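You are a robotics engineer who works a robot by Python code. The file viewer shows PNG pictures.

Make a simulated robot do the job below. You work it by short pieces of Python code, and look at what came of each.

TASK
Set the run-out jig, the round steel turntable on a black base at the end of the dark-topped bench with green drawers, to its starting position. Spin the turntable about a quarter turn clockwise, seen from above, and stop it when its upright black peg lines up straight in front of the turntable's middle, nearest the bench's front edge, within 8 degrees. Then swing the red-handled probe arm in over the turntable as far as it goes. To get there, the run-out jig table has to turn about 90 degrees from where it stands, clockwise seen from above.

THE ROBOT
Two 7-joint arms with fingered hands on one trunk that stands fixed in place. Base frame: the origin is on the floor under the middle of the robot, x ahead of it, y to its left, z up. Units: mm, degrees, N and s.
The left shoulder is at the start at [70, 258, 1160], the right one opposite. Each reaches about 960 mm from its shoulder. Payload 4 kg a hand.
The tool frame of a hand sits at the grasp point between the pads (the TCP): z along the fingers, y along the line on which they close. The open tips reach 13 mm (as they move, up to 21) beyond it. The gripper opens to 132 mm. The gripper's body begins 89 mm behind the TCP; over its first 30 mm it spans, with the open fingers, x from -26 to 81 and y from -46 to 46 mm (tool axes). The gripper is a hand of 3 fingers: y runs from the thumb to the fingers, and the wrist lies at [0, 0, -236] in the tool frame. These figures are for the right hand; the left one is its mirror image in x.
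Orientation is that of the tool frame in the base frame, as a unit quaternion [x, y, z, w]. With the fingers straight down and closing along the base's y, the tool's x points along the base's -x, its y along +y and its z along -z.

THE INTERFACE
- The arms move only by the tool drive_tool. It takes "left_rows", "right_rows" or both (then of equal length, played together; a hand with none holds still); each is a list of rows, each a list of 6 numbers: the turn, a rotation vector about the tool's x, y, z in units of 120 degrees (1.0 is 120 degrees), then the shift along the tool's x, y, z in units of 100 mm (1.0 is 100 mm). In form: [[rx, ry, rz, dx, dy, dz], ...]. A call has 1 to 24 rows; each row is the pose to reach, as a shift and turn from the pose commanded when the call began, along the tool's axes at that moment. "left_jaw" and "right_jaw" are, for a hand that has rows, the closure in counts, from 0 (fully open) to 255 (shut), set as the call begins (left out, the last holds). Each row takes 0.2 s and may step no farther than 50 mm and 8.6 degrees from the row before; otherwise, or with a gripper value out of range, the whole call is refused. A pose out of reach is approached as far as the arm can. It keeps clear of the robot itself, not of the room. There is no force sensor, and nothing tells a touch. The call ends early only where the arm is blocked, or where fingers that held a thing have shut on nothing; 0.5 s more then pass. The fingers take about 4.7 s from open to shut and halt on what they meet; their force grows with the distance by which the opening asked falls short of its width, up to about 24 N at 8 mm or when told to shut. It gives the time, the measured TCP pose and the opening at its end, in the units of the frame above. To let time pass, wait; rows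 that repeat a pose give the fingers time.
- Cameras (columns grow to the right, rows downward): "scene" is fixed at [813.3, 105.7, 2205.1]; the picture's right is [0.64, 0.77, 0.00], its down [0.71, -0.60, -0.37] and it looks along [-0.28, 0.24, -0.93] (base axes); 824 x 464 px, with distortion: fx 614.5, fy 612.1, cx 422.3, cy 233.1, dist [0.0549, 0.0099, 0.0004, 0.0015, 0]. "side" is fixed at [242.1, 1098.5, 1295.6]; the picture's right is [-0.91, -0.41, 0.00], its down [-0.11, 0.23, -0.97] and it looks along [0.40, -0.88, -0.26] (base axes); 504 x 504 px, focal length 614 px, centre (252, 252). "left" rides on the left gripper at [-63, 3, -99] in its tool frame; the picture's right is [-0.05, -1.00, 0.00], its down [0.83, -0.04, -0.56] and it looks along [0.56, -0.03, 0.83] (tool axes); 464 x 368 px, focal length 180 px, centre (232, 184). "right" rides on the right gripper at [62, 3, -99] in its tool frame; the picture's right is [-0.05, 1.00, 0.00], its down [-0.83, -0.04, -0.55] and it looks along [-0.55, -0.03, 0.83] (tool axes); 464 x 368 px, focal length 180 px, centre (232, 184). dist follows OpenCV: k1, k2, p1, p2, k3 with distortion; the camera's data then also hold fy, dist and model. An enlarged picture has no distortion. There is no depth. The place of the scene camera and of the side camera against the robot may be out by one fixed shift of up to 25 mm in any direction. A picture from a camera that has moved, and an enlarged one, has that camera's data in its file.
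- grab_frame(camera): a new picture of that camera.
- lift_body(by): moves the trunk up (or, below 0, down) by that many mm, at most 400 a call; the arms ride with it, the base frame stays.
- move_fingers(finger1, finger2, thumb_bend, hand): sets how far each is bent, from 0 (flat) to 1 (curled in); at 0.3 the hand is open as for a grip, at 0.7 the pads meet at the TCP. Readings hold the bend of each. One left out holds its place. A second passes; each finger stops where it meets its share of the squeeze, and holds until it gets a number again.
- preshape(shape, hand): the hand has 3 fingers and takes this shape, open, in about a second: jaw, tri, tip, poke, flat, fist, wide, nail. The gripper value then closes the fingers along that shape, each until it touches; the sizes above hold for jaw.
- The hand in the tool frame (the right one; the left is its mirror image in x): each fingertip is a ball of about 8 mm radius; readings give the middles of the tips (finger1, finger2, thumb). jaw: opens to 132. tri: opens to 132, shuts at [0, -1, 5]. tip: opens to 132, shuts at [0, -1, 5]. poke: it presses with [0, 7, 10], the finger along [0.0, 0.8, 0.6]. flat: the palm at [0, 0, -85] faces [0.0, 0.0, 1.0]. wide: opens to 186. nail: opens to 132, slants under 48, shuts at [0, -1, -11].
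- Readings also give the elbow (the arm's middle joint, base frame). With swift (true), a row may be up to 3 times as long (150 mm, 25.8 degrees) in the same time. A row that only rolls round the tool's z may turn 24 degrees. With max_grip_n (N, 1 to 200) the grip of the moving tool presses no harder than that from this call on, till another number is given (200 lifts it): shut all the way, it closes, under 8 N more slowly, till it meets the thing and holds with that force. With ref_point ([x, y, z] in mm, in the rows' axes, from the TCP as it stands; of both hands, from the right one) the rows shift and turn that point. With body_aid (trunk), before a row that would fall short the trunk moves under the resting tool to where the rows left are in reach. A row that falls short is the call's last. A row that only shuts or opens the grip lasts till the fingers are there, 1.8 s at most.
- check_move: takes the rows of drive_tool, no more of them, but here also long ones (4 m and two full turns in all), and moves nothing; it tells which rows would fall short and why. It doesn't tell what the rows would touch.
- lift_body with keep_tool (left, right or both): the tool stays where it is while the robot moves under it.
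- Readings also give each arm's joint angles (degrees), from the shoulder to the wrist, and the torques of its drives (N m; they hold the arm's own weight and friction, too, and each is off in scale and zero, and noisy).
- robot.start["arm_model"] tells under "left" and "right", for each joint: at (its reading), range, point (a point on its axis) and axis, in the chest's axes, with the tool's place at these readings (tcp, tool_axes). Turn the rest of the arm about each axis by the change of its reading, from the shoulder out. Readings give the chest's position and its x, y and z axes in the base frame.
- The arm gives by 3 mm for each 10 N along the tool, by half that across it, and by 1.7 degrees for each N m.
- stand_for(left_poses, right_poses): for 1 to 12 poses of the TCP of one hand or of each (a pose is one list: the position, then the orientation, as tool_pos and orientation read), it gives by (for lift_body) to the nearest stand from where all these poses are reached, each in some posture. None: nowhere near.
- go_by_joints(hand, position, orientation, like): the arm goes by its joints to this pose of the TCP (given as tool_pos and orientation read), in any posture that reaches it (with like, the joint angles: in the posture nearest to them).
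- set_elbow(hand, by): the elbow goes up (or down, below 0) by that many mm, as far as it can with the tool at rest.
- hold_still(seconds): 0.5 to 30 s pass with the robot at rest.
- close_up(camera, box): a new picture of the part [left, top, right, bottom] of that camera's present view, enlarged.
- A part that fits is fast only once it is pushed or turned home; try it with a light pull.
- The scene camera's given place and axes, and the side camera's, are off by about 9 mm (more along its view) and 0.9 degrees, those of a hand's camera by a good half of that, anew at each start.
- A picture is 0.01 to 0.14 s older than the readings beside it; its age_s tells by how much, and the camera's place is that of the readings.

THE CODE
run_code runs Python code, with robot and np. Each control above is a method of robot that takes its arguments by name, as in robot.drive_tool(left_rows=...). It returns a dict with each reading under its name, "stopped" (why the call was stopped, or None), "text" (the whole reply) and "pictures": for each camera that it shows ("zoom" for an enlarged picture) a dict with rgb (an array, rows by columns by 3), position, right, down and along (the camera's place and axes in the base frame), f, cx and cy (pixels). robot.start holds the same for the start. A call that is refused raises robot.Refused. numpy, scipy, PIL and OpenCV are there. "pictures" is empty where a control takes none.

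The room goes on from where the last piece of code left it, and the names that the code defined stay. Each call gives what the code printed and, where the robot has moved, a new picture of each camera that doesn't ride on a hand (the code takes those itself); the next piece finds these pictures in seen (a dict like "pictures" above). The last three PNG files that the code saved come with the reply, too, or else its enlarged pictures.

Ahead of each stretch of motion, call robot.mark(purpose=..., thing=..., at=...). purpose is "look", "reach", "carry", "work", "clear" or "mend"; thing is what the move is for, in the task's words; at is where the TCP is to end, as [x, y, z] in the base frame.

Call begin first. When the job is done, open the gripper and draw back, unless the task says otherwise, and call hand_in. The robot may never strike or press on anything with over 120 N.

Request:
begin()

```text
The code runs in /workdir/runs/start0.
time: 0.0
left_tool_pos: [419.8, 480.5, 1273.2]
left_orientation: [0.0, 1.0, 0.0, 0.0]
left_opening: 131.9
left_shape: jaw
left_bend: [0.3, 0.3, 0.3]
left_fingertips: [[-11.6, 73.5, 5.1], [12.6, 73.7, 4.1], [-0.7, -75.5, 3.8]]
left_joint angles: [15.4, 122.2, 17.5, 83.8, -57.8, 113.0, -85.8]
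left_joint torques: [8.36, 14.49, 9.48, -3.11, 0.71, -0.16, 0.07]
left_elbow: [82.1, 539.5, 1354.3]
right_tool_pos: [490.7, 7.9, 1197.6]
right_orientation: [0.0, 1.0, -0.002, 0.0]
right_opening: 131.8
right_shape: jaw
right_bend: [0.3, 0.3, 0.3]
right_fingertips: [[11.7, 73.4, 5.3], [-10.9, 73.4, 5.2], [-0.1, -75.7, 3.7]]
right_joint angles: [116.8, 16.3, -65.9, 97.4, 111.1, -115.2, -0.8]
right_joint torques: [16.23, 0.6, 8.41, -1.65, -0.75, 0.1, 0.37]
right_elbow: [386.5, -325.1, 1268.7]
trunk travel left (down, up): [-197.0, 265.0]
chest position: [34.1, 2.1, 1166.7]
chest axes: [[0.9831, -0.0003, -0.1829], [0.0, 1.0, -0.0018], [0.1829, 0.0018, 0.9831]]
at 0 s; pictures: scene, side
```

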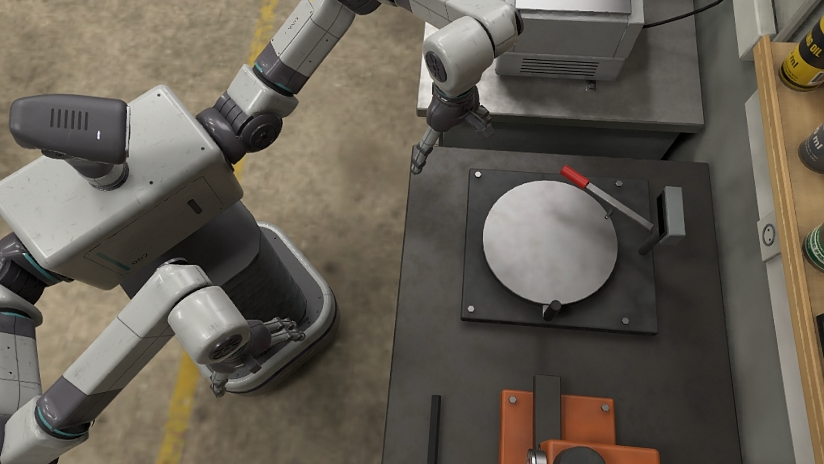

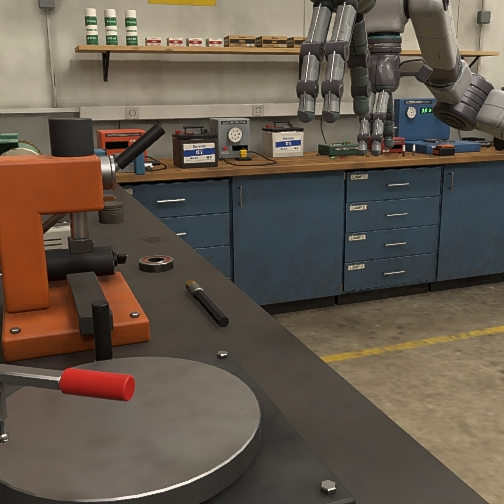

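```python
import numpy as np, json
from PIL import Image
s=robot.start
print(s.keys())
for k,v in s['pictures'].items():
    print(k,{a:b for a,b in v.items() if a!='rgb'})
print(json.dumps(s['arm_model']))
r1=robot.close_up(camera='scene',box=[440,140,720,350])
z1=r1['pictures']['zoom']; Image.fromarray(z1['rgb']).save('z1.png')
print({a:b for a,b in z1.items() if a!='rgb'}, z1['rgb'].shape)
r2=robot.close_up(camera='side',box=[0,250,280,504])
z2=r2['pictures']['zoom']; Image.fromarray(z2['rgb']).save('z2.png')
print({a:b for a,b in z2.items() if a!='rgb'}, z2['rgb'].shape)
r3=robot.grab_frame(camera='left')
l0=r3['pictures']['left']; Image.fromarray(l0['rgb']).resize((928,736)).save('l0.png')
print({a:b for a,b in l0.items() if a!='rgb'})
```

```text
dict_keys(['stopped', 'text', 'time', 'left_tool_pos', 'left_orientation', 'left_opening', 'left_shape', 'left_bend', 'left_fingertips', 'left_joint angles', 'left_joint torques', 'left_elbow', 'right_tool_pos', 'right_orientation', 'right_opening', 'right_shape', 'right_bend', 'right_fingertips', 'right_joint angles', 'right_joint torques', 'right_elbow', 'trunk travel left (down, up)', 'chest position', 'chest axes', 'pictures', 'arm_model'])
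scene {'position': array([ 813.3,  105.7, 2205.1]), 'right': array([0.6431, 0.7658, 0.    ]), 'down': array([ 0.7115, -0.5975, -0.3698]), 'along': array([-0.2832,  0.2378, -0.9291]), 'f': 614.5, 'cx': 422.3, 'cy': 233.1, 'fy': 612.1, 'dist': array([0.0549, 0.0099, 0.0004, 0.0015, 0.    ]), 'model': 'radial', 'age_s': 0.026}
right {'position': array([ 425.6,   10.1, 1297.1]), 'right': array([ 0.0532,  0.9985, -0.0035]), 'down': array([ 0.8312, -0.0424,  0.5543]), 'along': array([ 0.5534, -0.0324, -0.8323]), 'f': 180.3, 'cx': 232.0, 'cy': 184.0, 'age_s': 0.037}
left {'position': array([ 481.2,  484.3, 1371.8]), 'right': array([ 0.0524, -0.9986, -0.001 ]), 'down': array([-0.8304, -0.0441,  0.5555]), 'along': array([-0.5547, -0.0283, -0.8316]), 'f': 180.3, 'cx': 232.0, 'cy': 184.0, 'age_s': 0.02}
side {'position': array([ 242.1, 1098.5, 1295.6]), 'right': array([-0.9099, -0.4149,  0.    ]), 'down': array([-0.107 ,  0.2347, -0.9662]), 'along': array([ 0.4009, -0.8791, -0.258 ]), 'f': 614.1, 'cx': 252.0, 'cy': 252.0, 'age_s': 0.045}
{"left": {"at": [15.44, 122.21, 17.45, 83.77, -57.78, 113.01, -85.78], "range": [[-66.0, 170.0], [-23.0, 147.0], [-147.0, 147.0], [2.0, 144.0], [-164.0, 164.0], [-115.0, 115.0], [-172.0, 172.0]], "point": [[35.5, 182.5, 0.7], [35.5, 256.1, 0.8], [20.8, 342.2, 53.2], [13.3, 538.0, 191.4], [104.7, 557.0, 271.9], [310.2, 474.9, 411.2], [320.4, 475.0, 357.2]], "axis": [[0.0003, -1.0, -0.0018], [0.9629, -0.0002, 0.2698], [0.1441, -0.8451, -0.5148], [0.5064, 0.5099, -0.6954], [-0.8295, 0.0678, -0.5544], [0.0707, 0.9974, 0.0162], [-0.1858, -0.0028, 0.9826]], "slides": [false, false, false, false, false, false, false], "tcp": [354.1, 475.5, 179.0], "tool_axes": [[-0.9826, -0.0011, -0.1858], [-0.0016, 1.0, 0.0025], [0.1858, 0.0028, -0.9826]]}, "right": {"at":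 [116.76, 16.34, -65.88, 97.41, 111.15, -115.17, -0.76], "range": [[-66.0, 170.0], [-23.0, 147.0], [-147.0, 147.0], [2.0, 144.0], [-164.0, 164.0], [-115.0, 115.0], [-172.0, 172.0]], "point": [[35.6, -186.7, 0.0], [35.6, -260.3, -0.1], [122.8, -289.0, 44.2], [327.5, -328.4, 162.7], [346.4, -226.0, 228.6], [393.3, 2.1, 347.6], [403.5, 2.2, 293.5]], "axis": [[0.0003, -1.0, -0.0018], [0.4536, 0.0017, -0.8912], [0.8553, -0.2819, 0.4347], [-0.5163, -0.3936, 0.7606], [-0.0674, 0.904, 0.4221], [0.9825, -0.0135, 0.1857], [0.1857, 0.0022, -0.9826]], "slides": [false, false, false, false, false, false, false], "tcp": [437.2, 2.6, 115.3], "tool_axes": [[-0.9826, 0.0003, -0.1857], [-0.0001, 1.0, 0.0022], [0.1857, 0.0022, -0.9826]]}}
{'position': array([ 813.3,  105.7, 2205.1]), 'right': array([0.6431, 0.7658, 0.    ]), 'down': array([ 0.7115, -0.5975, -0.3698]), 'along': array([-0.2832,  0.2378, -0.9291]), 'f': 1342.8, 'cx': 72.2, 'cy': 203.9, 'age_s': 0.026} (460, 824, 3)
{'position': array([ 242.1, 1098.5, 1295.6]), 'right': array([-0.9099, -0.4149,  0.    ]), 'down': array([-0.107 ,  0.2347, -0.9662]), 'along': array([ 0.4009, -0.8791, -0.258 ]), 'f': 1105.5, 'cx': 453.6, 'cy': 50.4, 'age_s': 0.045} (504, 504, 3)
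{'position': array([ 481.2,  484.3, 1371.8]), 'right': array([ 0.0524, -0.9986, -0.001 ]), 'down': array([-0.8304, -0.0441,  0.5555]), 'along': array([-0.5547, -0.0283, -0.8316]), 'f': 180.3, 'cx': 232.0, 'cy': 184.0, 'age_s': 0.02}
at 0 s; pictures: z1.png, z2.png, l0.png
```

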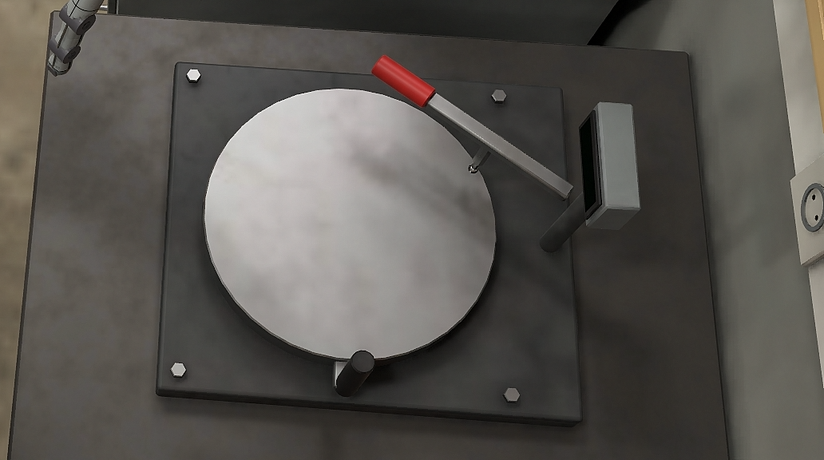

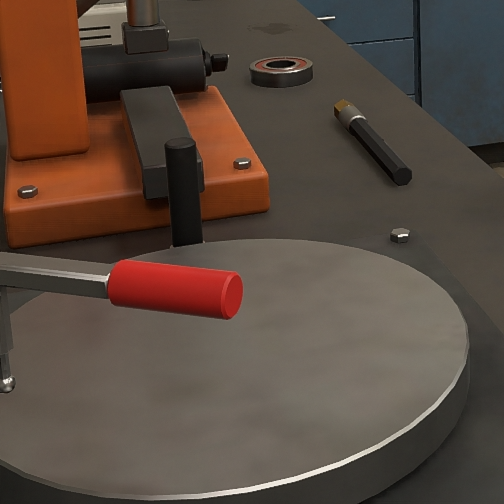

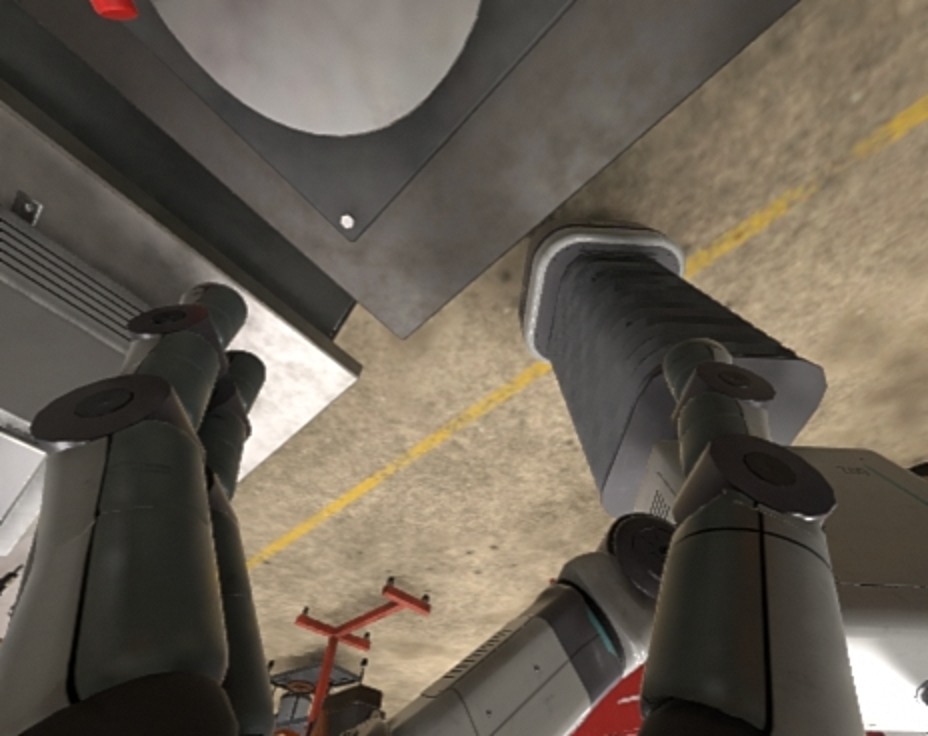

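```python
def zoom(cam,box,name=None):
    z=robot.close_up(camera=cam,box=box)['pictures']['zoom']
    if name: Image.fromarray(z['rgb']).save(name)
    print(name,z['f'],z['cx'],z['cy'],z['rgb'].shape)
    return z
za=zoom('scene',[540,150,700,260],'za.png')
zb=zoom('scene',[490,270,620,340],'zb.png')
r3=robot.grab_frame(camera='right')
r0=r3['pictures']['right']; Image.fromarray(r0['rgb']).resize((928,736),Image.LANCZOS).save('r0.png')
```

```text
za.png 2569.1 -406.1 347.4 (460, 824, 3)
zb.png 3930.6 -431.5 -229.9 (460, 824, 3)
at 0 s; pictures: za.png, zb.png, r0.png
```

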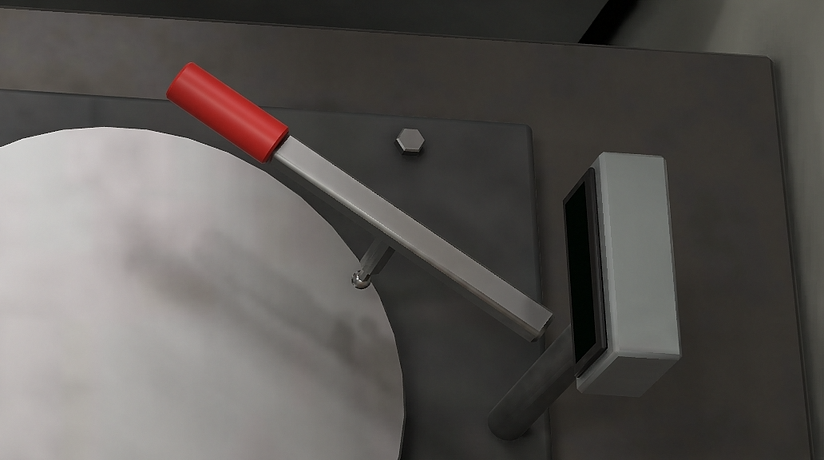

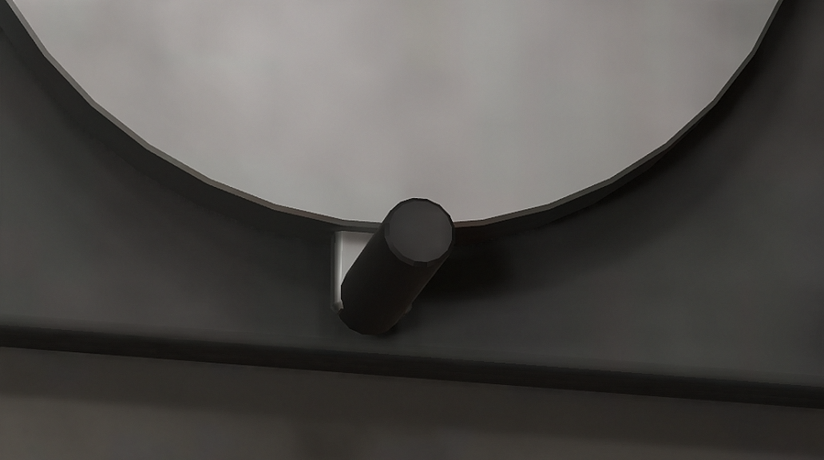

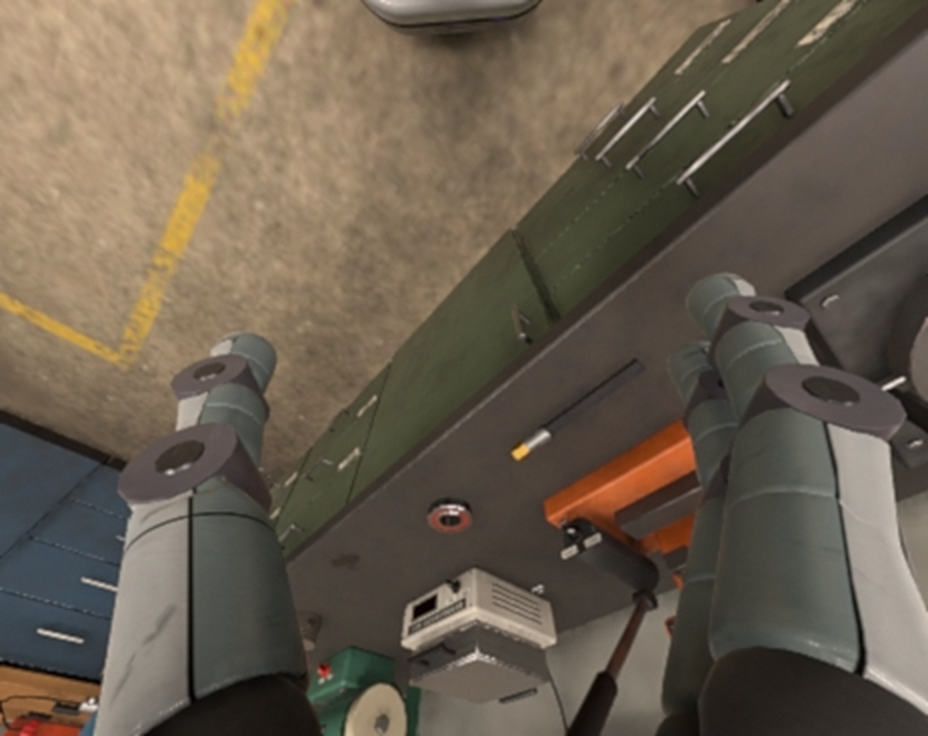

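```python
import cv2
def ray(c,u,v):
    if 'dist' in c and c.get('dist') is not None:
        K=np.array([[c['f'],0,c['cx']],[0,c.get('fy',c['f']),c['cy']],[0,0,1]])
        x,y=cv2.undistortPoints(np.array([[[u,v]]],float),K,np.array(c['dist'],float))[0,0]
    else:
        x=(u-c['cx'])/c['f']; y=(v-c['cy'])/c['f']
    d=x*np.array(c['right'])+y*np.array(c['down'])+np.array(c['along'])
    return np.array(c['position'],float),d/np.linalg.norm(d)
def tri(*obs):
    A=np.zeros((3,3));b=np.zeros(3);R=[]
    for c,u,v in obs:
        p,d=ray(c,u,v);M=np.eye(3)-np.outer(d,d);A+=M;b+=M@p;R.append((p,M))
    X=np.linalg.solve(A,b)
    return X.round(1),[round(float(np.linalg.norm(M@(X-p))),1) for p,M in R]
def onz(c,u,v,z):
    p,d=ray(c,u,v);return p+d*(z-p[2])/d[2]
def proj(c,X):
    d=np.array(X,float)-c['position']
    x=d@c['right']/(d@c['along']);y=d@c['down']/(d@c['along'])
    if c.get('dist') is not None:
        k1,k2,p1,p2,k3=c['dist'];r2=x*x+y*y;f=1+k1*r2+k2*r2*r2
        x,y=x*f+2*p1*x*y+p2*(r2+2*x*x),y*f+p1*(r2+2*y*y)+2*p2*x*y
    return np.array([c['cx']+c['f']*x,c['cy']+c.get('fy',c['f'])*y])
S=s['pictures']['scene'];D=s['pictures']['side']
print('peg top',tri((zb,419,230),(z2,180,143)))
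print('bolt FR',tri((z1,178.5,369.5),(z2,400,233)), tri((z1,178.5,369.5),(z2,400,233),(r0,829/2,301/2)))
print('bolt FL',tri((z1,193.5,75),(D,328,485)),tri((z1,193.5,75),(D,328,485),(l0,347/2,221/2)))
print('handle end',tri((za,180,79),(z2,232,296)))
print('ball',tri((za,360,279),(z2,7,384)))
print('brush end',tri((S,436,396),(z2,403,177)),tri((S,436,396),(z2,403,177),(r0,640/2,365/2)))
print('press bolt',tri((S,513,400),(z2,242,162)),tri((S,606,408),(z2,28,190)))
zc=zoom('side',[200,380,400,504],'zc.png')
zd=zoom('side',[280,0,430,170],'zd.png')
ze=zoom('scene',[380,70,520,190],'ze.png')
```

```text
peg top (array([ 734.5,  505. , 1029. ]), [6.6, 6.6])
bolt FR (array([617.8, 394.7, 935.2]), [8.1, 8.1]) (array([612.5, 396.6, 931.8]), [12.2, 6.5, 9.7])
bolt FL (array([390.2, 620.2, 937.5]), [7.1, 7.1]) (array([388.7, 617.4, 936.5]), [9.8, 4.8, 5.3])
handle end (array([ 535.8,  717.3, 1052. ]), [5.6, 5.6])
ball (array([662.7, 740.2, 986.4]), [6.1, 6.1])
brush end (array([703.8, 223.5, 906.4]), [8.8, 8.8]) (array([701.1, 224.5, 903.6]), [10.8, 7.6, 5.7])
press bolt (array([810.8, 331.4, 942.8]), [8.8, 8.8]) (array([938.3, 459.7, 942.8]), [9.2, 9.2])
zc.png 1547.7 131.0 -131.0 (504, 504, 3)
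zd.png 1820.8 -53.4 747.1 (504, 504, 3)
ze.png 2356.3 306.1 625.5 (460, 824, 3)
at 0 s; pictures: zc.png, zd.png, ze.png
```

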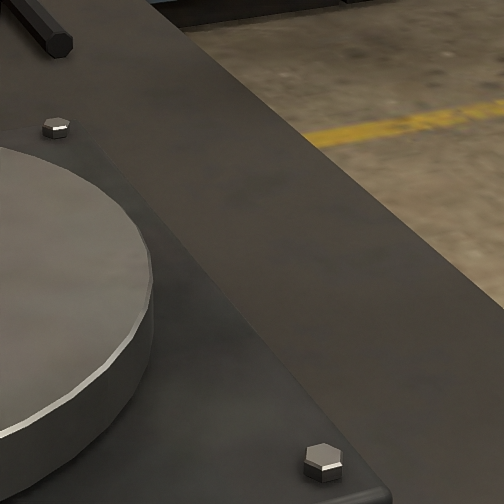

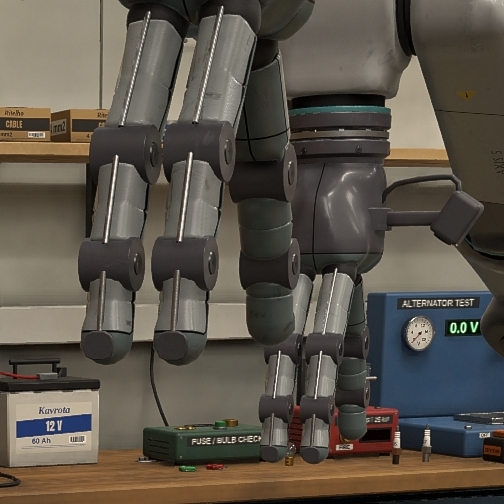

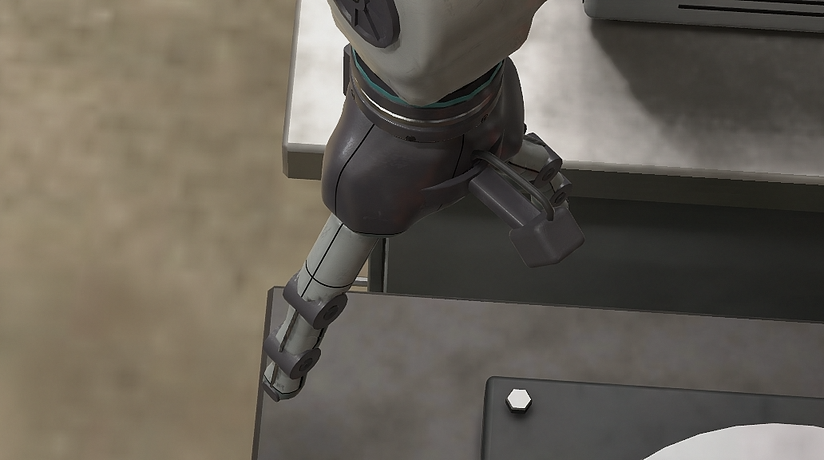

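```python
from scipy.spatial.transform import Rotation as Rot
from PIL import ImageDraw
def tips(r,h):
    R=Rot.from_quat(r[h+'_orientation']).as_matrix()
    return np.array(r[h+'_tool_pos'])+np.array(r[h+'_fingertips'])@R.T
zf=zoom('scene',[170,290,340,410])
def draw(c,pts,name,sc=1):
    im=Image.fromarray(c['rgb']); im=im.resize((im.width*sc,im.height*sc),Image.LANCZOS); d=ImageDraw.Draw(im)
    for p in pts:
        u,v=(proj(c,p))*sc
        d.ellipse([u-2,v-2,u+2,v+2],fill=(0,255,0))
    im.save(name)
pts=list(tips(s,'left'))+list(tips(s,'right'))+[l0['position'],r0['position']]
for c,n in((zd,'zd'),(ze,'ze'),(zf,'zf')):
    print(n,[proj(c,p).round(1) for p in pts])
    draw(c,pts,n+'.png',2 if n=='zd' else 1)
```

```text
None 2354.8 1048.5 -217.0 (460, 824, 3)
zd [array([120.6, 353.3]), array([196.2, 351.6]), array([278.5, 332.8]), array([316.7, 453.2]), array([276.9, 451.3]), array([354.1, 427. ]), array([56.8, 27.9]), array([449.7, 258.3])]
ze [array([518.2, 206.3]), array([483.8, 170.4]), array([253.7, 373.9]), array([-228.4,  971.8]), array([-198.4, 1010.9]), array([-504.4, 1216.3]), array([493.9, 246. ]), array([-510.5,  921.8])]
zf [array([1260.5, -635.9]), array([1226.1, -671.8]), array([ 996.1, -468.4]), array([514.3, 129. ]), array([544.3, 168.1]), array([238.5, 373.4]), array([1236.1, -596.3]), array([232.4,  79.2])]
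at 0 s; pictures: zd.png, ze.png, zf.png
```

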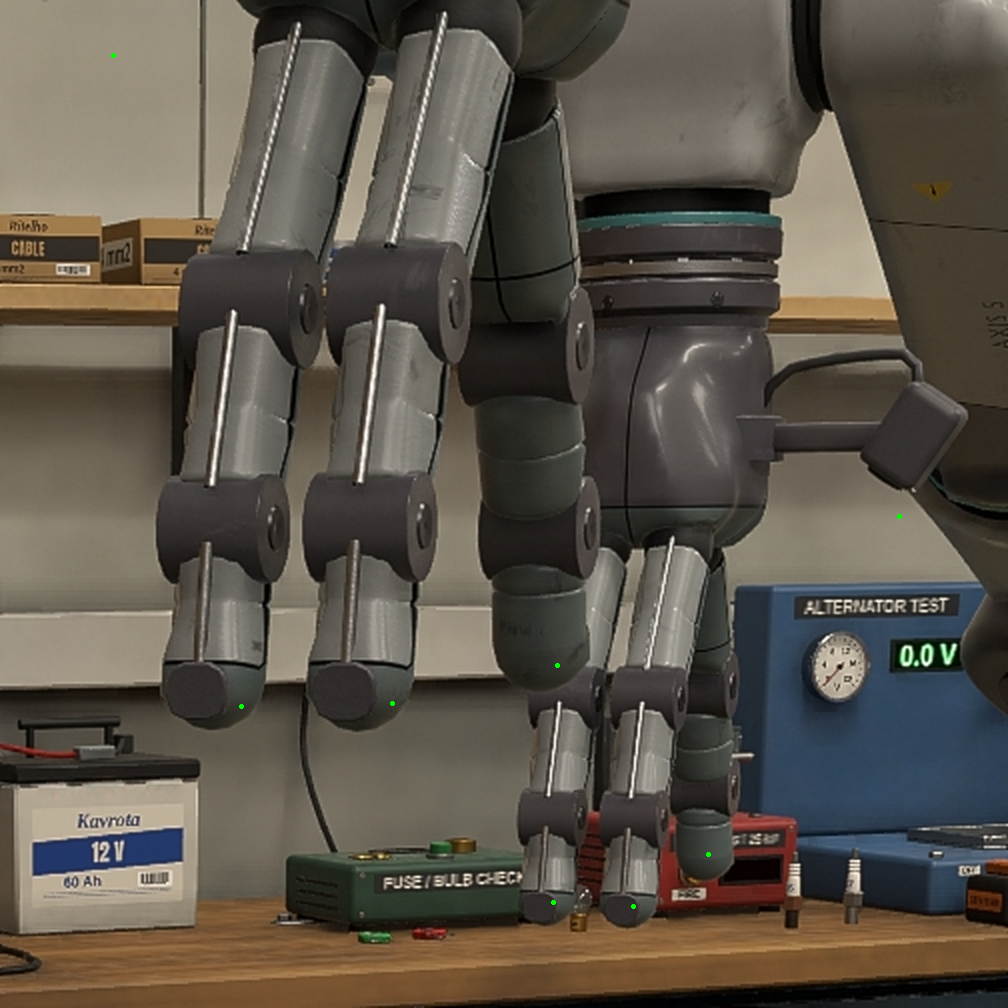

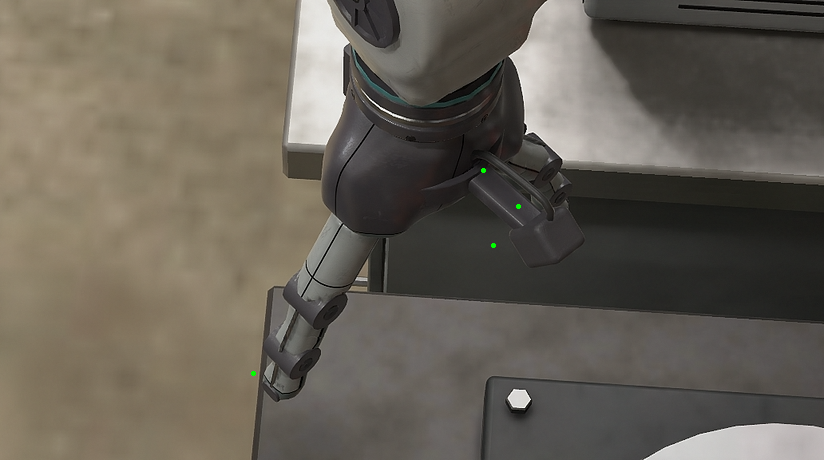

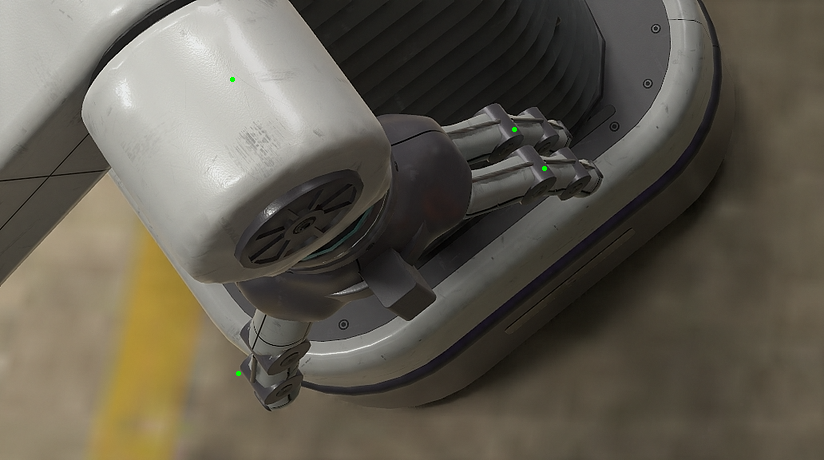

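```python
from scipy.optimize import least_squares
for c in (z1,za,zb,ze,zf,S): c['cam']='scene'
for c in (z2,zc,zd,D): c['cam']='side'
l0['cam']='left'; r0['cam']='right'
CN=['scene','side','left','right']
def corr(c,P):
    p=P[c['cam']]
    B=np.array([c['right'],c['down'],c['along']]).T
    B2=B@Rot.from_rotvec(np.radians(p[3:])).as_matrix()
    o=dict(c);o['position']=np.array(c['position'])+B@p[:3];o['right'],o['down'],o['along']=B2.T
    return o
TL=tips(s,'left');TR=tips(s,'right')
known=[(zd,215/2,680/2,TL[0],2),(zd,361/2,681/2,TL[1],2),(zd,540/2,645/2,TL[2],2),(zd,630/2,901/2,TR[0],2),(zd,549/2,899/2,TR[1],2),(zd,706/2,853/2,TR[2],2),
(ze,284,381,TL[2],3),(zf,553,137,TR[0],3),(zf,583,178,TR[1],3),(zf,279,392,TR[2],3),
(l0,107,156.5,TL[0],2),(l0,120,187.5,TL[1],2),(l0,348,185,TL[2],2),(r0,360,152.5,TR[0],2),(r0,346.5,183.5,TR[1],2),(r0,122.5,182,TR[2],2)]
free={'peg':[(zb,419,230,2),(z2,180,143,1)],
'FR':[(z1,178.5,369.5,1),(zc,56,123,1),(r0,829/2,299/2,1)],
'FL':[(ze,518,399,1),(zc,323,455,1),(l0,347/2,221/2,.5)],
'hend':[(za,180,79,4),(z2,232,296,2)],
'ball':[(za,360,279,1.5),(z2,7,384,1)],
'brush':[(S,436,396,1),(z2,403,177,2),(r0,320,182.5,1)],
'pb1':[(S,513,400,.7),(z2,242,161,1)],'pb2':[(S,606,408,.7),(z2,28,189,1)],
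'corner':[(ze,270,288,3),(l0,404/2,339/2,1)],
'bcorner':[(ze,486,377,3),(l0,353/2,241/2,1),(zc,390,491,3)],
'tcorner':[(ze,284,145,4),(l0,361/2,373/2,1.5)]}
names=list(free)
X0=np.array([tri(*[o[:3] for o in free[n]])[0] for n in names])
def unpack(x):
    return {n:x[6*i:6*i+6] for i,n in enumerate(CN)},x[24:27],dict(zip(names,x[27:].reshape(-1,3)))
def res(x):
    P,sh,X=unpack(x);r=[]
    for c,u,v,p,sg in known: r+=list((proj(corr(c,P),p)-[u,v])/sg)
    for n in names:
        for c,u,v,sg in free[n]: r+=list((proj(corr(c,P),X[n])-[u,v])/sg)
    for n,c in (('scene',S),('side',D)):
        B=np.array([c['right'],c['down'],c['along']]).T
        r+=list((P[n][:3]-B.T@sh)/[5,5,8])+list(P[n][3:]/.6)
    for n in('left','right'): r+=list(P[n][:3]/3)+list(P[n][3:]/.35)
    r+=list(sh/12)
    r+=[(X['FR'][2]-X['FL'][2])/.5,(X['pb1'][2]-X['pb2'][2])/.5]
    return np.array(r)
sol=least_squares(res,np.r_[np.zeros(27),X0.ravel()])
P,sh,X=unpack(sol.x)
print(sol.cost,sh.round(1));print({k:v.round(2) for k,v in P.items()})
for k,v in X.items():print(k,v.round(1))
print(res(sol.x).round(1))
cov=np.linalg.inv(sol.jac.T@sol.jac);print(np.sqrt(np.diag(cov))[27:].reshape(-1,3).round(1))
```

```text
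18.132551650444217 [-6.2 -4.1 -4.4]
{'scene': array([-7.86, -2.07,  2.44,  0.05, -0.41,  0.51]), 'side': array([ 7.41,  5.84,  6.4 ,  0.37, -0.32,  0.29]), 'left': array([ 1.67, -2.93,  4.32, -0.35, -0.09, -0.14]), 'right': array([-1.8 ,  1.32,  5.36, -0.39, -0.19,  0.46])}
peg [ 727.   496.6 1027.7]
FR [610.5 386.  935.7]
FL [383.3 611.3 935.8]
hend [ 528.5  709.3 1049.1]
ball [655.2 731.6 984.1]
brush [696.7 215.4 908.1]
pb1 [803.2 322.4 943.6]
pb2 [930.  450.5 943.6]
corner [211.9 559.5 900.2]
bcorner [357.9 610.  927.4]
tcorner [123.5 643.9 873.1]
[-0.7  0.5  0.9 -1.  -0.2  0.6 -0.4  0.1 -0.1 -0.1  0.  -0.4  0.6 -0.2
 -0.5  1.2 -0.3  0.5 -0.  -1.5  0.8 -0.7 -0.3  0.7 -0.3 -1.  -0.9 -0.4
  0.4 -0.4  0.4  0.2  0.6  0.1  0.8  0.1 -0.2 -0.4  0.2  0.   0.2  1.8
 -0.4 -0.2 -0.3  0.2  0.3 -0.  -0.1 -0.  -0.1 -0.   0.2  0.   0.1  0.
  0.4 -0.1 -0.  -0.3 -0.4 -0.6 -0.2  0.1 -0.1  0.2 -0.5 -0.1 -0.3 -0.3
  0.   0.2 -0.2  0.3  0.3  0.3 -0.   0.5  0.  -0.  -0.3  0.6 -1.1  0.7
 -0.1 -0.4 -0.3  0.1 -0.7  0.9  0.   0.4  0.5  0.6 -0.5  0.5  0.6 -1.
  1.4 -1.  -0.2 -0.4 -0.6  0.4  1.8 -1.1 -0.5  1.3 -0.5 -0.3 -0.4 -0.2
  0.1]
[[ 1.2  1.6  1.6]
 [ 1.2  1.4  1.5]
 [ 1.3  1.7  1.5]
 [ 1.7  2.5  1.7]
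 [ 1.4  2.2  1.8]
 [ 1.7  1.8  2.4]
 [ 1.5  1.7  2. ]
 [ 1.9  2.   2.1]
 [ 8.5  5.5 16.8]
 [ 1.6  2.   2. ]
 [16.  11.4 28.4]]
at 0 s; pictures: none, as the robot has not moved
```

```python
C=lambda c:corr(c,P)
g=cv2.cvtColor(z1['rgb'],cv2.COLOR_RGB2GRAY).astype(float)
from scipy.ndimage import map_coordinates, gaussian_filter
gs=gaussian_filter(g,0.7)
ep=[]
for a in np.arange(0,360,4):
    if 78<a<98 or 325<a<345 or 285<a<305: continue
    rr=np.arange(120,160,.25);u=350+rr*np.cos(np.radians(a));v=224+rr*np.sin(np.radians(a))
    pr=map_coordinates(gs,[v,u],order=1);i=np.argmin(np.gradient(pr));ep.append((u[i],v[i]))
ep=np.array(ep)
side_pts=[(z2,280,239),(z2,468,337),(z2,400,262),(z2,180,497),(z2,300,480),(z2,400,440),(z2,60,484),(zc,151,275),(zc,0,147)]
left_pts=[(l0,170,68),(l0,240,0),(l0,76,0)]
def rc(x):
    r=[np.linalg.norm(onz(C(z1),u,v,x[2])[:2]-x[:2])-x[3] for u,v in ep]
    r+=[np.linalg.norm(onz(C(c),u,v,x[2])[:2]-x[:2])-x[3] for c,u,v in side_pts+left_pts]
    return r
so=least_squares(rc,[600,600,960,140],loss='soft_l1');print(so.x,np.round(rc(so.x),1))
cen=so.x[:3]
for n,(u,v) in dict(FL=(193.5,75),FR=(178.5,369.5),BL=(499,95.5),BR=(512,395)).items(): print(n,onz(C(z1),u,v,935.7).round(1))
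for n,(u,v) in dict(FL=(176,62),FR=(157,395),BL=(562,88),BR=(581,421)).items(): print('base',n,onz(C(z1),u,v,929).round(1))
e=[onz(C(S),u,v,905) for u,v in((413,148),(382,463))];print(e,np.degrees(np.arctan2(*(e[1]-e[0])[1::-1])))
e=[onz(C(zc),u,v,905) for u,v in((504,310),(146,0))];print(e,np.degrees(np.arctan2(*(e[1]-e[0])[1::-1])))
d=X['FR']-X['FL'];print('bolts',np.degrees(np.arctan2(d[1],d[0])))
d=X['peg']-cen;print('peg',np.degrees(np.arctan2(d[1],d[0])),np.linalg.norm(d[:2]))
print('peg dia',np.linalg.norm(onz(C(zb),384,230,1027)-onz(C(zb),455,230,1027)))
for z in (930,940,950,960):print(z,onz(C(zb),373,302,z).round(1))
print('post foot',onz(C(za),511,418,929).round(1))
for nm,(u,v),z in (('arm end top',(544,324),1055),('arm handle top',(283,148),1055),('handle end',(180,79),1049),('handle start',(276,146),1049)): print(nm,onz(C(za),u,v,z).round(1))
print('h start',tri((C(za),276,146),(C(z2),113,283)))
zg=zoom('scene',[620,180,700,260],'zg.png')
zh=zoom('side',[0,340,140,460],'zh.png')
zi=zoom('side',[60,285,150,375],'zi.png')
for c in (zh,zi):c['cam']='side'
zg['cam']='scene'
```

```text
[609.56739576 612.40577298 957.90047276 143.81076327] [-0.4  0.6 -0.2  0.   0.2  0.3  0.3 -0.1  0.2 -0.1  0.5 -0.3  0.2 -0.1
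  0.1 -0.2 -0.2 -0.3 -0.3  0.1 -0.9 -0.6 -0.5 -0.7 -0.6 -0.8  0.9 -0.8
 -0.6 -0.5  1.   1.1  1.2  1.   1.5  1.2  1.1  0.6 -0.4 -0.4 -0.7 -0.7
 -0.4 -0.4 -0.7 -0.4 -0.4 -0.2 -0.4 -0.2 -0.3 -0.3 -0.2 -0.  -0.3 -0.3
 -0.2  0.4 -0.1  0.4 -0.5 -0.1  0.2 -0.2 -0.1 -0.5  0.2 -0.5 27.3 -0.
  0.  -0.2  0.4 -0.  -0.1  0.9  0.3  0.6  0.6  2.2  4.  -0.2  0.2  0.8
  0.8  0.1 -2.2]
FL [384.  611.7 935.7]
FR [610.9 385.9 935.7]
BL [609.9 838.  935.7]
BR [837.1 612.1 935.7]
base FL [358.2 610.6 929. ]
base FR [615.2 354.7 929. ]
base BL [645.9 898.6 929. ]
base BR [897.3 646.1 929. ]
[array([219.52020125, 553.47023472, 905.        ]), array([723.46429202,  50.51753446, 905.        ])] -44.943586598135724
[array([352.75975594, 429.37338861, 905.        ]), array([684.62119065, 100.01795345, 905.        ])] -44.78285110862062
bolts -44.743761412416
peg -44.5913172520125 164.95026592095013
peg dia 21.768848615649237
930 [727.7 500.3 930. ]
940 [728.3 497.2 940. ]
950 [728.9 494.  950. ]
960 [729.5 490.9 960. ]
post foot [754.8 762.  929. ]
arm end top [ 737.6  744.7 1055. ]
arm handle top [ 590.4  717.7 1055. ]
handle end [ 528.7  709.5 1049. ]
handle start [ 586.2  719.  1049. ]
h start (array([ 587.4,  720.3, 1048.7]), [1.6, 1.6])
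zg.png 3541.7 -943.1 305.2 (460, 824, 3)
zh.png 2210.9 907.2 -280.8 (504, 504, 3)
zi.png 3439.2 1075.2 -184.8 (504, 504, 3)
at 0 s; pictures: zg.png, zh.png, zi.png
```

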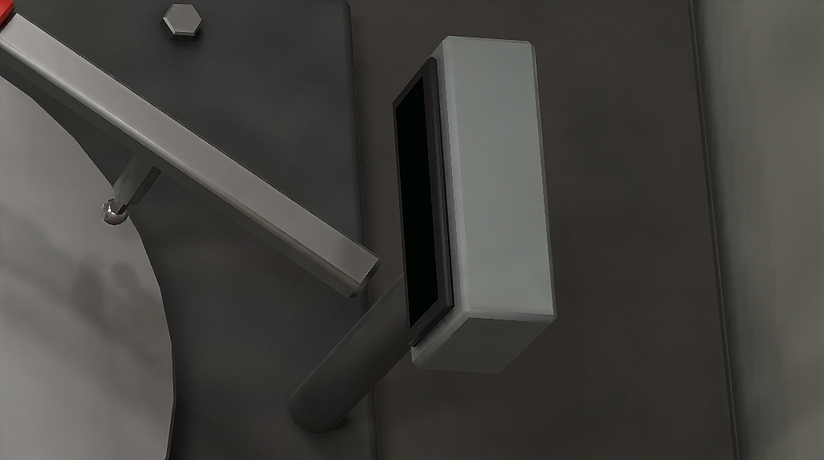

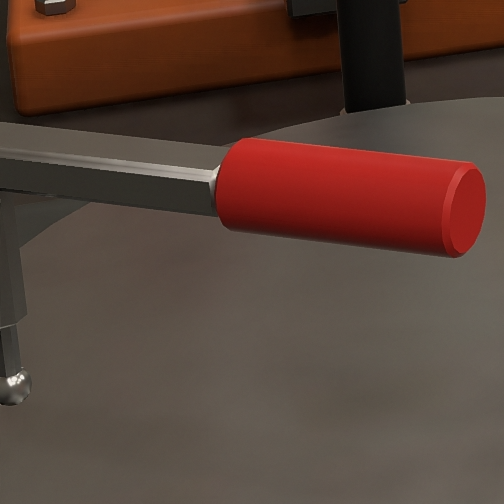

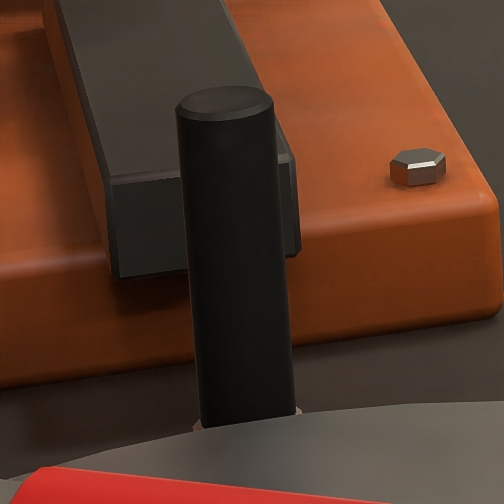

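```python
from scipy.spatial.transform import Slerp
R0=Rot.from_quat([0,1,0,0])
def ori(yaw,tilt=0):
    # fingers lean by tilt toward azimuth yaw
    return Rot.from_euler('z',yaw,degrees=True)*Rot.from_euler('y',-tilt,degrees=True)*R0
cmd=[np.array(s['left_tool_pos'],float),Rot.from_quat(s['left_orientation'])]
def rows_of(poses,base=None):
    p0,Ra=base or cmd
    return [list(np.degrees((Ra.inv()*R).as_rotvec())/120)+list(Ra.inv().apply(np.array(p)-p0)/100) for p,R in poses]
AM=s['arm_model']['left']
def fk(q,r=s):
    Rr=Rot.identity();t=np.zeros(3);pts=[];axs=[]
    for i in range(7):
        p=Rr.apply(AM['point'][i])+t;a=Rr.apply(AM['axis'][i]);pts.append(p);axs.append(a)
        dR=Rot.from_rotvec(a/np.linalg.norm(a)*np.radians(q[i]-AM['at'][i]))
        Rr=dR*Rr;t=dR.apply(t-p)+p
    B=np.array(r['chest axes']).T;c=np.array(r['chest position'])
    tcp=B@(Rr.apply(AM['tcp'])+t)+c
    Rt=Rot.from_matrix(B@Rr.as_matrix()@np.array(AM['tool_axes']).T)
    return tcp,Rt,np.array(pts)@B.T+c,np.array(axs)@B.T
def ik(p,R,q0):
    lo,hi=np.array(AM['range']).T
    def f(q):
        t,Rt,_,_=fk(q);return np.r_[t-p,np.degrees((Rt*R.inv()).as_rotvec())*3,(q-q0)*.02]
    so=least_squares(f,np.clip(q0,lo+.01,hi-.01),bounds=(lo,hi));return so.x,np.linalg.norm(so.fun[:6])
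print(fk(s['left_joint angles'])[0], ori(45,20).apply([0,0,1]))
cen=np.array([610.0,612.1,958]);peg=np.array([727.3,496.6,1004.])
def arc(p,R,c,ang):
    Z=Rot.from_euler('z',ang,degrees=True);return (c+Z.apply(p-c),Z*R)
for yaw,tilt in((45,0),(100,0),(135,0),(45,15),(60,15),(70,20),(60,25)):
    ps=[(peg+[0,0,70],ori(yaw,tilt)),(peg,ori(yaw,tilt))]+[arc(peg,ori(yaw,tilt),cen,-a) for a in(30,60,90)]
    ps+=[(ps[-1][0]+[0,0,90],ps[-1][1])]
    h=np.array([556,714,1049.]);pv=np.array([738,744.5,1049])
    ps+=[(h+[0,0,50],ori(9.6,tilt)),(h,ori(9.6,tilt))]+[arc(h,ori(9.6,tilt),pv,a) for a in(35,70,90)]
    print(yaw,tilt,robot.check_move(left_rows=rows_of(ps))['text'])
    q=np.array(s['left_joint angles'])
    for p,R in ps:
        q,e=ik(p,R,q);print('  ',q.round(0),round(e,1),fk(q)[2][3].round())
```

```text
ame): [[692.0, 561.0, 1046.0], [696.0, 537.0, 1046.0], [841.0, 574.0, 1047.0]]
   [-66. 147.  86.  16. -90. 101. -63.] 4.6 [ 363.  417. 1231.]
   [-66. 146.  57.  21. -63.  92. -61.] 0.1 [ 360.  428. 1214.]
   [-54. 128.  58.  60. -71.  88. -72.] 0.0 [ 284.  510. 1243.]
   [-48. 113.  59.  82. -78.  91. -93.] 0.0 [ 211.  561. 1230.]
   [ -43.   98.   61.   93.  -85.   97. -125.] 0.0 [ 136.  591. 1192.]
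   [ -37.  102.   65.   88.  -82.  107. -126.] 0.0 [ 150.  585. 1217.]
   [ -47.  119.   62.   31.  -83.  103. -114.] 0.0 [ 235.  543. 1248.]
   [ -51.  115.   62.   37.  -82.   98. -111.] 0.0 [ 222.  555. 1228.]
   [-52. 119.  62.  47. -78.  97. -62.] 0.0 [ 243.  542. 1236.]
   [-66. 147.  56.   6. -63.  99. -39.] 0.7 [ 364.  421. 1214.]
   [-66. 147.  58.   9. -64.  88. -15.] 35.4 [ 364.  421. 1215.]
100 0 left hand would fall short: row 1, 11 (row 1: joint 2 at its end (1 is at the shoulder); short by 14.0 mm and 4.0 degrees; no clear posture reaches the last pose from here; it does with the tool turned by [5.0, -30.0, 0.0] degrees about the base axes; with body_aid the robot looks for a place from which the rows are in reach)
left fingertips at the last pose, as now bent (base frame): [[692.0, 561.0, 1046.0], [696.0, 537.0, 1046.0], [841.0, 574.0, 1047.0]]
   [-66. 147.  86.  16. -90. 101.  -8.] 4.6 [ 363.  417. 1231.]
   [-66. 146.  57.  21. -63.  92.  -6.] 0.1 [ 360.  428. 1214.]
   [-54. 128.  58.  60. -71.  88. -17.] 0.0 [ 284.  510. 1243.]
   [-48. 113.  59.  82. -78.  91. -38.] 0.0 [ 211.  561. 1230.]
   [-43.  98.  61.  93. -85.  97. -70.] 0.0 [ 136.  591. 1192.]
   [-37. 102.  65.  88. -82. 107. -71.] 0.0 [ 150.  585. 1217.]
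   [ -48.  119.   62.   31.  -83.  103. -114.] 0.0 [ 235.  543. 1247.]
   [ -51.  115.   62.   37.  -82.   98. -111.] 0.0 [ 222.  555. 1227.]
   [-52. 119.  63.  47. -79.  97. -62.] 0.0 [ 243.  542. 1235.]
   [-66. 147.  56.   6. -63.  99. -39.] 0.7 [ 364.  421. 1214.]
   [-66. 147.  58.   9. -64.  88. -15.] 35.4 [ 364.  421. 1215.]
135 0 left hand would fall short: row 1, 11 (row 1: joint 2 at its end (1 is at the shoulder); short by 11.0 mm and 4.0 degrees; no clear posture reaches the last pose from here; it does with the tool turned by [5.0, -30.0, 0.0] degrees about the base axes; with body_aid the robot looks for a place from which the rows are in reach)
left fingertips at the last pose, as now bent (base frame): [[692.0, 561.0, 1046.0], [696.0, 537.0, 1046.0], [841.0, 574.0, 1047.0]]
   [-66. 147.  86.  16. -90. 101.  27.] 4.6 [ 363.  417. 1231.]
   [-66. 146.  57.  21. -63.  92.  29.] 0.1 [ 360.  428. 1214.]
   [-54. 128.  58.  60. -71.  88.  18.] 0.0 [ 284.  510. 1243.]
   [-48. 113.  59.  82. -78.  91.  -3.] 0.0 [ 211.  561. 1230.]
   [-43.  98.  61.  93. -85.  97. -35.] 0.0 [ 136.  591. 1192.]
   [-37. 102.  65.  88. -82. 107. -36.] 0.0 [ 150.  585. 1217.]
   [ -48.  119.   63.   31.  -83.  103. -114.] 0.0 [ 235.  543. 1247.]
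   [ -51.  115.   63.   37.  -82.   98. -111.] 0.0 [ 222.  555. 1227.]
   [-52. 119.  63.  47. -79.  97. -62.] 0.0 [ 243.  542. 1235.]
   [-66. 147.  56.   6. -63.  99. -39.] 0.7 [ 364.  421. 1214.]
   [-66. 147.  58.   9. -64.  88. -15.] 35.4 [ 364.  421. 1215.]
45 15 left hand would fall short: row 11 (row 11: joint 2 at its end (1 is at the shoulder); short by 42.0 mm and 13.0 degrees; no clear posture reaches the last pose from here; it does with the tool turned by [5.0, -29.0, -8.0] degrees about the base axes; with body_aid the robot looks for a place from which the rows are in reach)
left fingertips at the last pose, as now bent (base frame): [[692.0, 562.0, 1049.0], [696.0, 539.0, 1043.0], [841.0, 575.0, 1047.0]]
   [-40. 146.  22.  48. -48.  73. -52.] 0.0 [ 309.  441. 1320.]
   [-44. 144.  21.  52. -49.  66. -49.] 0.0 [ 315.  449. 1300.]
   [-29. 131.  21.  79. -60.  60. -68.] 0.0 [ 237.  508. 1320.]
   [-13. 112.  18.  94. -69.  67. -95.] 0.0 [ 151.  569. 1274.]
   [  21.  108.  -17.   97.  -62.   71. -136.] 0.0 [  81.  584. 1262.]
   [  19.  114.   -9.   93.  -56.   80. -136.] 0.0 [  79.  570. 1297.]
   [  -8.  122.   -6.   57.  -45.   73. -112.] 0.0 [ 154.  548. 1319.]
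   [  -9.  119.   -7.   60.  -47.   68. -111.] 0.0 [ 151.  557. 1303.]
   [-16. 137.  -8.  71. -42.  60. -62.] 0.0 [ 206.  494. 1365.]
   [-45. 147.  13.  39. -43.  78. -26.] 0.0 [ 324.  437. 1299.]
   [-66. 147.  76.  17. -95.  89.  -9.] 31.1 [ 364.  418. 1224.]
60 15 left hand would fall short: row 11 (row 11: joint 2 at its end (1 is at the shoulder); short by 42.0 mm and 13.0 degrees; no clear posture reaches the last pose from here; it does with the tool turned by [5.0, -29.0, -8.0] degrees about the base axes; with body_aid the robot looks for a place from which the rows are in reach)
left fingertips at the last pose, as now bent (base frame): [[692.0, 562.0, 1049.0], [696.0, 539.0, 1043.0], [841.0, 575.0, 1047.0]]
   [-44. 147.  25.  44. -52.  78. -37.] 0.0 [ 322.  432. 1310.]
   [-47. 145.  25.  48. -53.  71. -34.] 0.0 [ 326.  441. 1290.]
   [-31. 132.  25.  78. -64.  64. -50.] 0.0 [ 246.  504. 1318.]
   [-15. 112.  21.  95. -74.  68. -76.] 0.0 [ 154.  569. 1272.]
   [  24.  110.  -20.  100.  -64.   68. -119.] 0.0 [  73.  581. 1272.]
   [  23.  115.  -11.   96.  -58.   76. -120.] 0.0 [  70.  568. 1304.]
   [  -8.  121.   -5.   56.  -46.   74. -112.] 0.0 [ 154.  549. 1317.]
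   [  -9.  119.   -6.   60.  -48.   68. -111.] 0.0 [ 151.  558. 1301.]
   [-16. 136.  -7.  70. -43.  61. -62.] 0.0 [ 205.  497. 1363.]
   [-45. 147.  13.  39. -43.  78. -26.] 0.0 [ 324.  437. 1299.]
   [-66. 147.  76.  17. -95.  89.  -9.] 31.1 [ 364.  418. 1224.]
70 20 left hand would fall short: row 11 (row 11: joint 2 at its end (1 is at the shoulder); short by 39.0 mm and 12.0 degrees; no clear posture reaches the last pose from here; it does with the tool turned by [5.0, -28.0, -10.0] degrees about the base axes; with body_aid the robot looks for a place from which the rows are in reach)
left fingertips at the last pose, as now bent (base frame): [[692.0, 562.0, 1051.0], [696.0, 539.0, 1042.0], [841.0, 575.0, 1047.0]]
   [-45. 147.  31.  44. -62.  80. -23.] 0.0 [ 325.  429. 1307.]
   [-49. 145.  31.  49. -63.  73. -19.] 0.0 [ 330.  438. 1286.]
   [-32. 130.  30.  81. -75.  65. -33.] 0.0 [ 244.  509. 1312.]
   [-17. 106.  28. 100. -85.  70. -61.] 0.0 [ 143.  580. 1245.]
   [ -17.   79.   43.  104.  -91.   88. -103.] 0.0 [  70.  596. 1112.]
   [ -12.   87.   47.   99.  -85.   95. -102.] 0.0 [  90.  599. 1155.]
   [ -22.  101.   44.   59.  -83.   85. -104.] 0.0 [ 134.  587. 1221.]
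   [ -24.   97.   43.   63.  -84.   80. -103.] 0.0 [ 125.  592. 1201.]
   [-29. 110.  41.  73. -88.  79. -48.] 0.0 [ 176.  569. 1252.]
   [-51. 139.  45.  42. -77.  84. -18.] 0.0 [ 316.  465. 1271.]
   [ -66.  147.   77.   20. -101.   89.   -7.] 30.5 [ 364.  417. 1225.]
60 25 left hand would fall short: row 11 (row 11: joint 2 at its end (1 is at the shoulder); short by 38.0 mm and 12.0 degrees; no clear posture reaches the last pose from here; it does with the tool turned by [5.0, -27.0, -13.0] degrees about the base axes; with body_aid the robot looks for a place from which the rows are in reach)
left fingertips at the last pose, as now bent (base frame): [[692.0, 562.0, 1052.0], [696.0, 540.0, 1042.0], [841.0, 576.0, 1048.0]]
   [-38. 147.  23.  54. -61.  70. -28.] 0.0 [ 306.  433. 1333.]
   [-42. 146.  22.  58. -63.  64. -24.] 0.0 [ 316.  438. 1312.]
   [-25. 131.  20.  87. -74.  55. -40.] 0.0 [ 227.  507. 1332.]
   [ -1. 106.  10. 103. -82.  61. -73.] 0.0 [ 120.  583. 1252.]
   [  37.  113.  -37.  105.  -57.   56. -126.] 0.0 [  39.  577. 1277.]
   [  36.  117.  -27.  101.  -52.   66. -125.] 0.0 [  34.  567. 1301.]
   [   7.  120.  -17.   68.  -45.   61. -111.] 0.0 [ 110.  556. 1322.]
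   [   6.  117.  -20.   70.  -47.   56. -111.] 0.0 [ 109.  564. 1305.]
   [-11. 144. -18.  82. -41.  44. -58.] 0.0 [ 194.  467. 1400.]
   [-42. 147.  17.  47. -58.  74. -16.] 0.0 [ 316.  435. 1315.]
   [ -66.  147.   78.   23. -106.   89.   -4.] 30.4 [ 364.  417. 1225.]
at 0 s; pictures: scene, side
```

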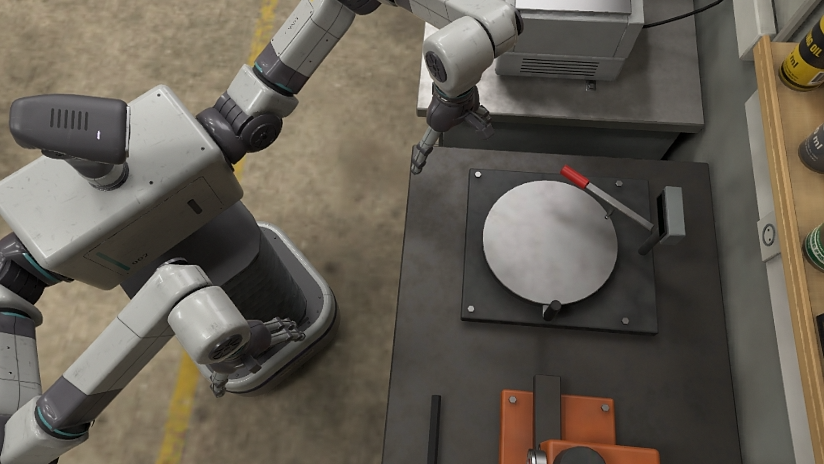

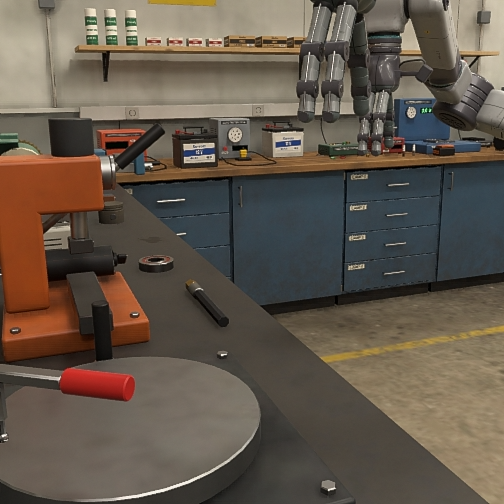

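```python
log=[]
def drive(poses,jaw=None,**k):
    global cmd
    a=dict(left_rows=rows_of(poses),**k)
    if jaw is not None:a['left_jaw']=jaw
    r=robot.drive_tool(**a)
    cmd=[np.array(poses[-1][0],float),poses[-1][1]]
    log.append((cmd,r));show(r);return r
def show(r):
    Rm=Rot.from_quat(r['left_orientation'])
    print('t',r['time'],'stopped',r['stopped'],'pos',r['left_tool_pos'],'err',(np.array(r['left_tool_pos'])-cmd[0]).round(1),'rot err',np.degrees((Rm*cmd[1].inv()).as_rotvec()).round(2))
    for k in('left_opening','left_bend','left_fingertips','left_joint angles','left_joint torques','left_elbow','chest position'):print('  ',k,r[k])
def ease(n): return (1-np.cos(np.pi*np.arange(1,n+1)/n))/2
def bez(pts,R1,n,Ra=None):
    pts=[np.array(p,float) for p in pts]
    tt=np.linspace(0,1,400)[:,None];q=[p[None]*np.ones_like(tt) for p in pts]
    while len(q)>1:q=[(1-tt)*a+tt*b for a,b in zip(q,q[1:])]
    q=q[0];L=np.r_[0,np.cumsum(np.linalg.norm(np.diff(q,axis=0),axis=1))];L/=L[-1]
    sl=Slerp([0,1],Rot.concatenate([Ra if Ra is not None else cmd[1],R1]))
    return [(np.array([np.interp(e,L,q[:,i]) for i in range(3)]),sl(min(e,1))) for e in ease(n)]
def hand(name,pts=(),sc=2):
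    c=robot.grab_frame(camera='left')['pictures']['left'];c['cam']='left';draw(C(c),pts,name,sc);return c
Rg=ori(60,20)
peg=np.array([727.3,496.6,1003.])
pre=peg+np.array([-8,-14,70])
ps=bez([cmd[0],(580,480,1230),pre+[-20,-15,80],pre],Rg,14)
chk=robot.check_move(left_rows=rows_of(ps));print(chk['text'])
if 'fall short' not in chk['text']:
    robot.mark(purpose='reach',thing='upright black peg of the turntable',at=peg.tolist())
    r=drive(ps,jaw=120)
    l1=hand('l1.png',[X['peg'],peg,X['FR'],X['FL']])
```

```text
every row is in reach
left fingertips at the last pose, as now bent (base frame): [[661.0, 529.0, 1075.0], [649.0, 510.0, 1066.0], [784.0, 445.0, 1071.0]]
t 4.0 stopped None pos [718.5, 481.5, 1074.3] err [-0.8 -1.1  1.3] rot err [ 0.1   0.11 -0.02]
   left_opening 69.7
   left_bend [0.49, 0.49, 0.49]
   left_fingertips [[-12.5, 43.0, 4.8], [11.7, 43.6, 4.9], [0.0, -44.2, 5.0]]
   left_joint angles [-41.0, 140.9, 37.7, 55.0, -70.1, 78.9, -26.4]
   left_joint torques [20.87, 6.18, 8.64, -4.71, 0.56, -0.19, 0.07]
   left_elbow [301.1, 455.6, 1314.1]
   chest position [35.5, 2.3, 1166.6]
at 4 s; pictures: scene, side, l1.png
```

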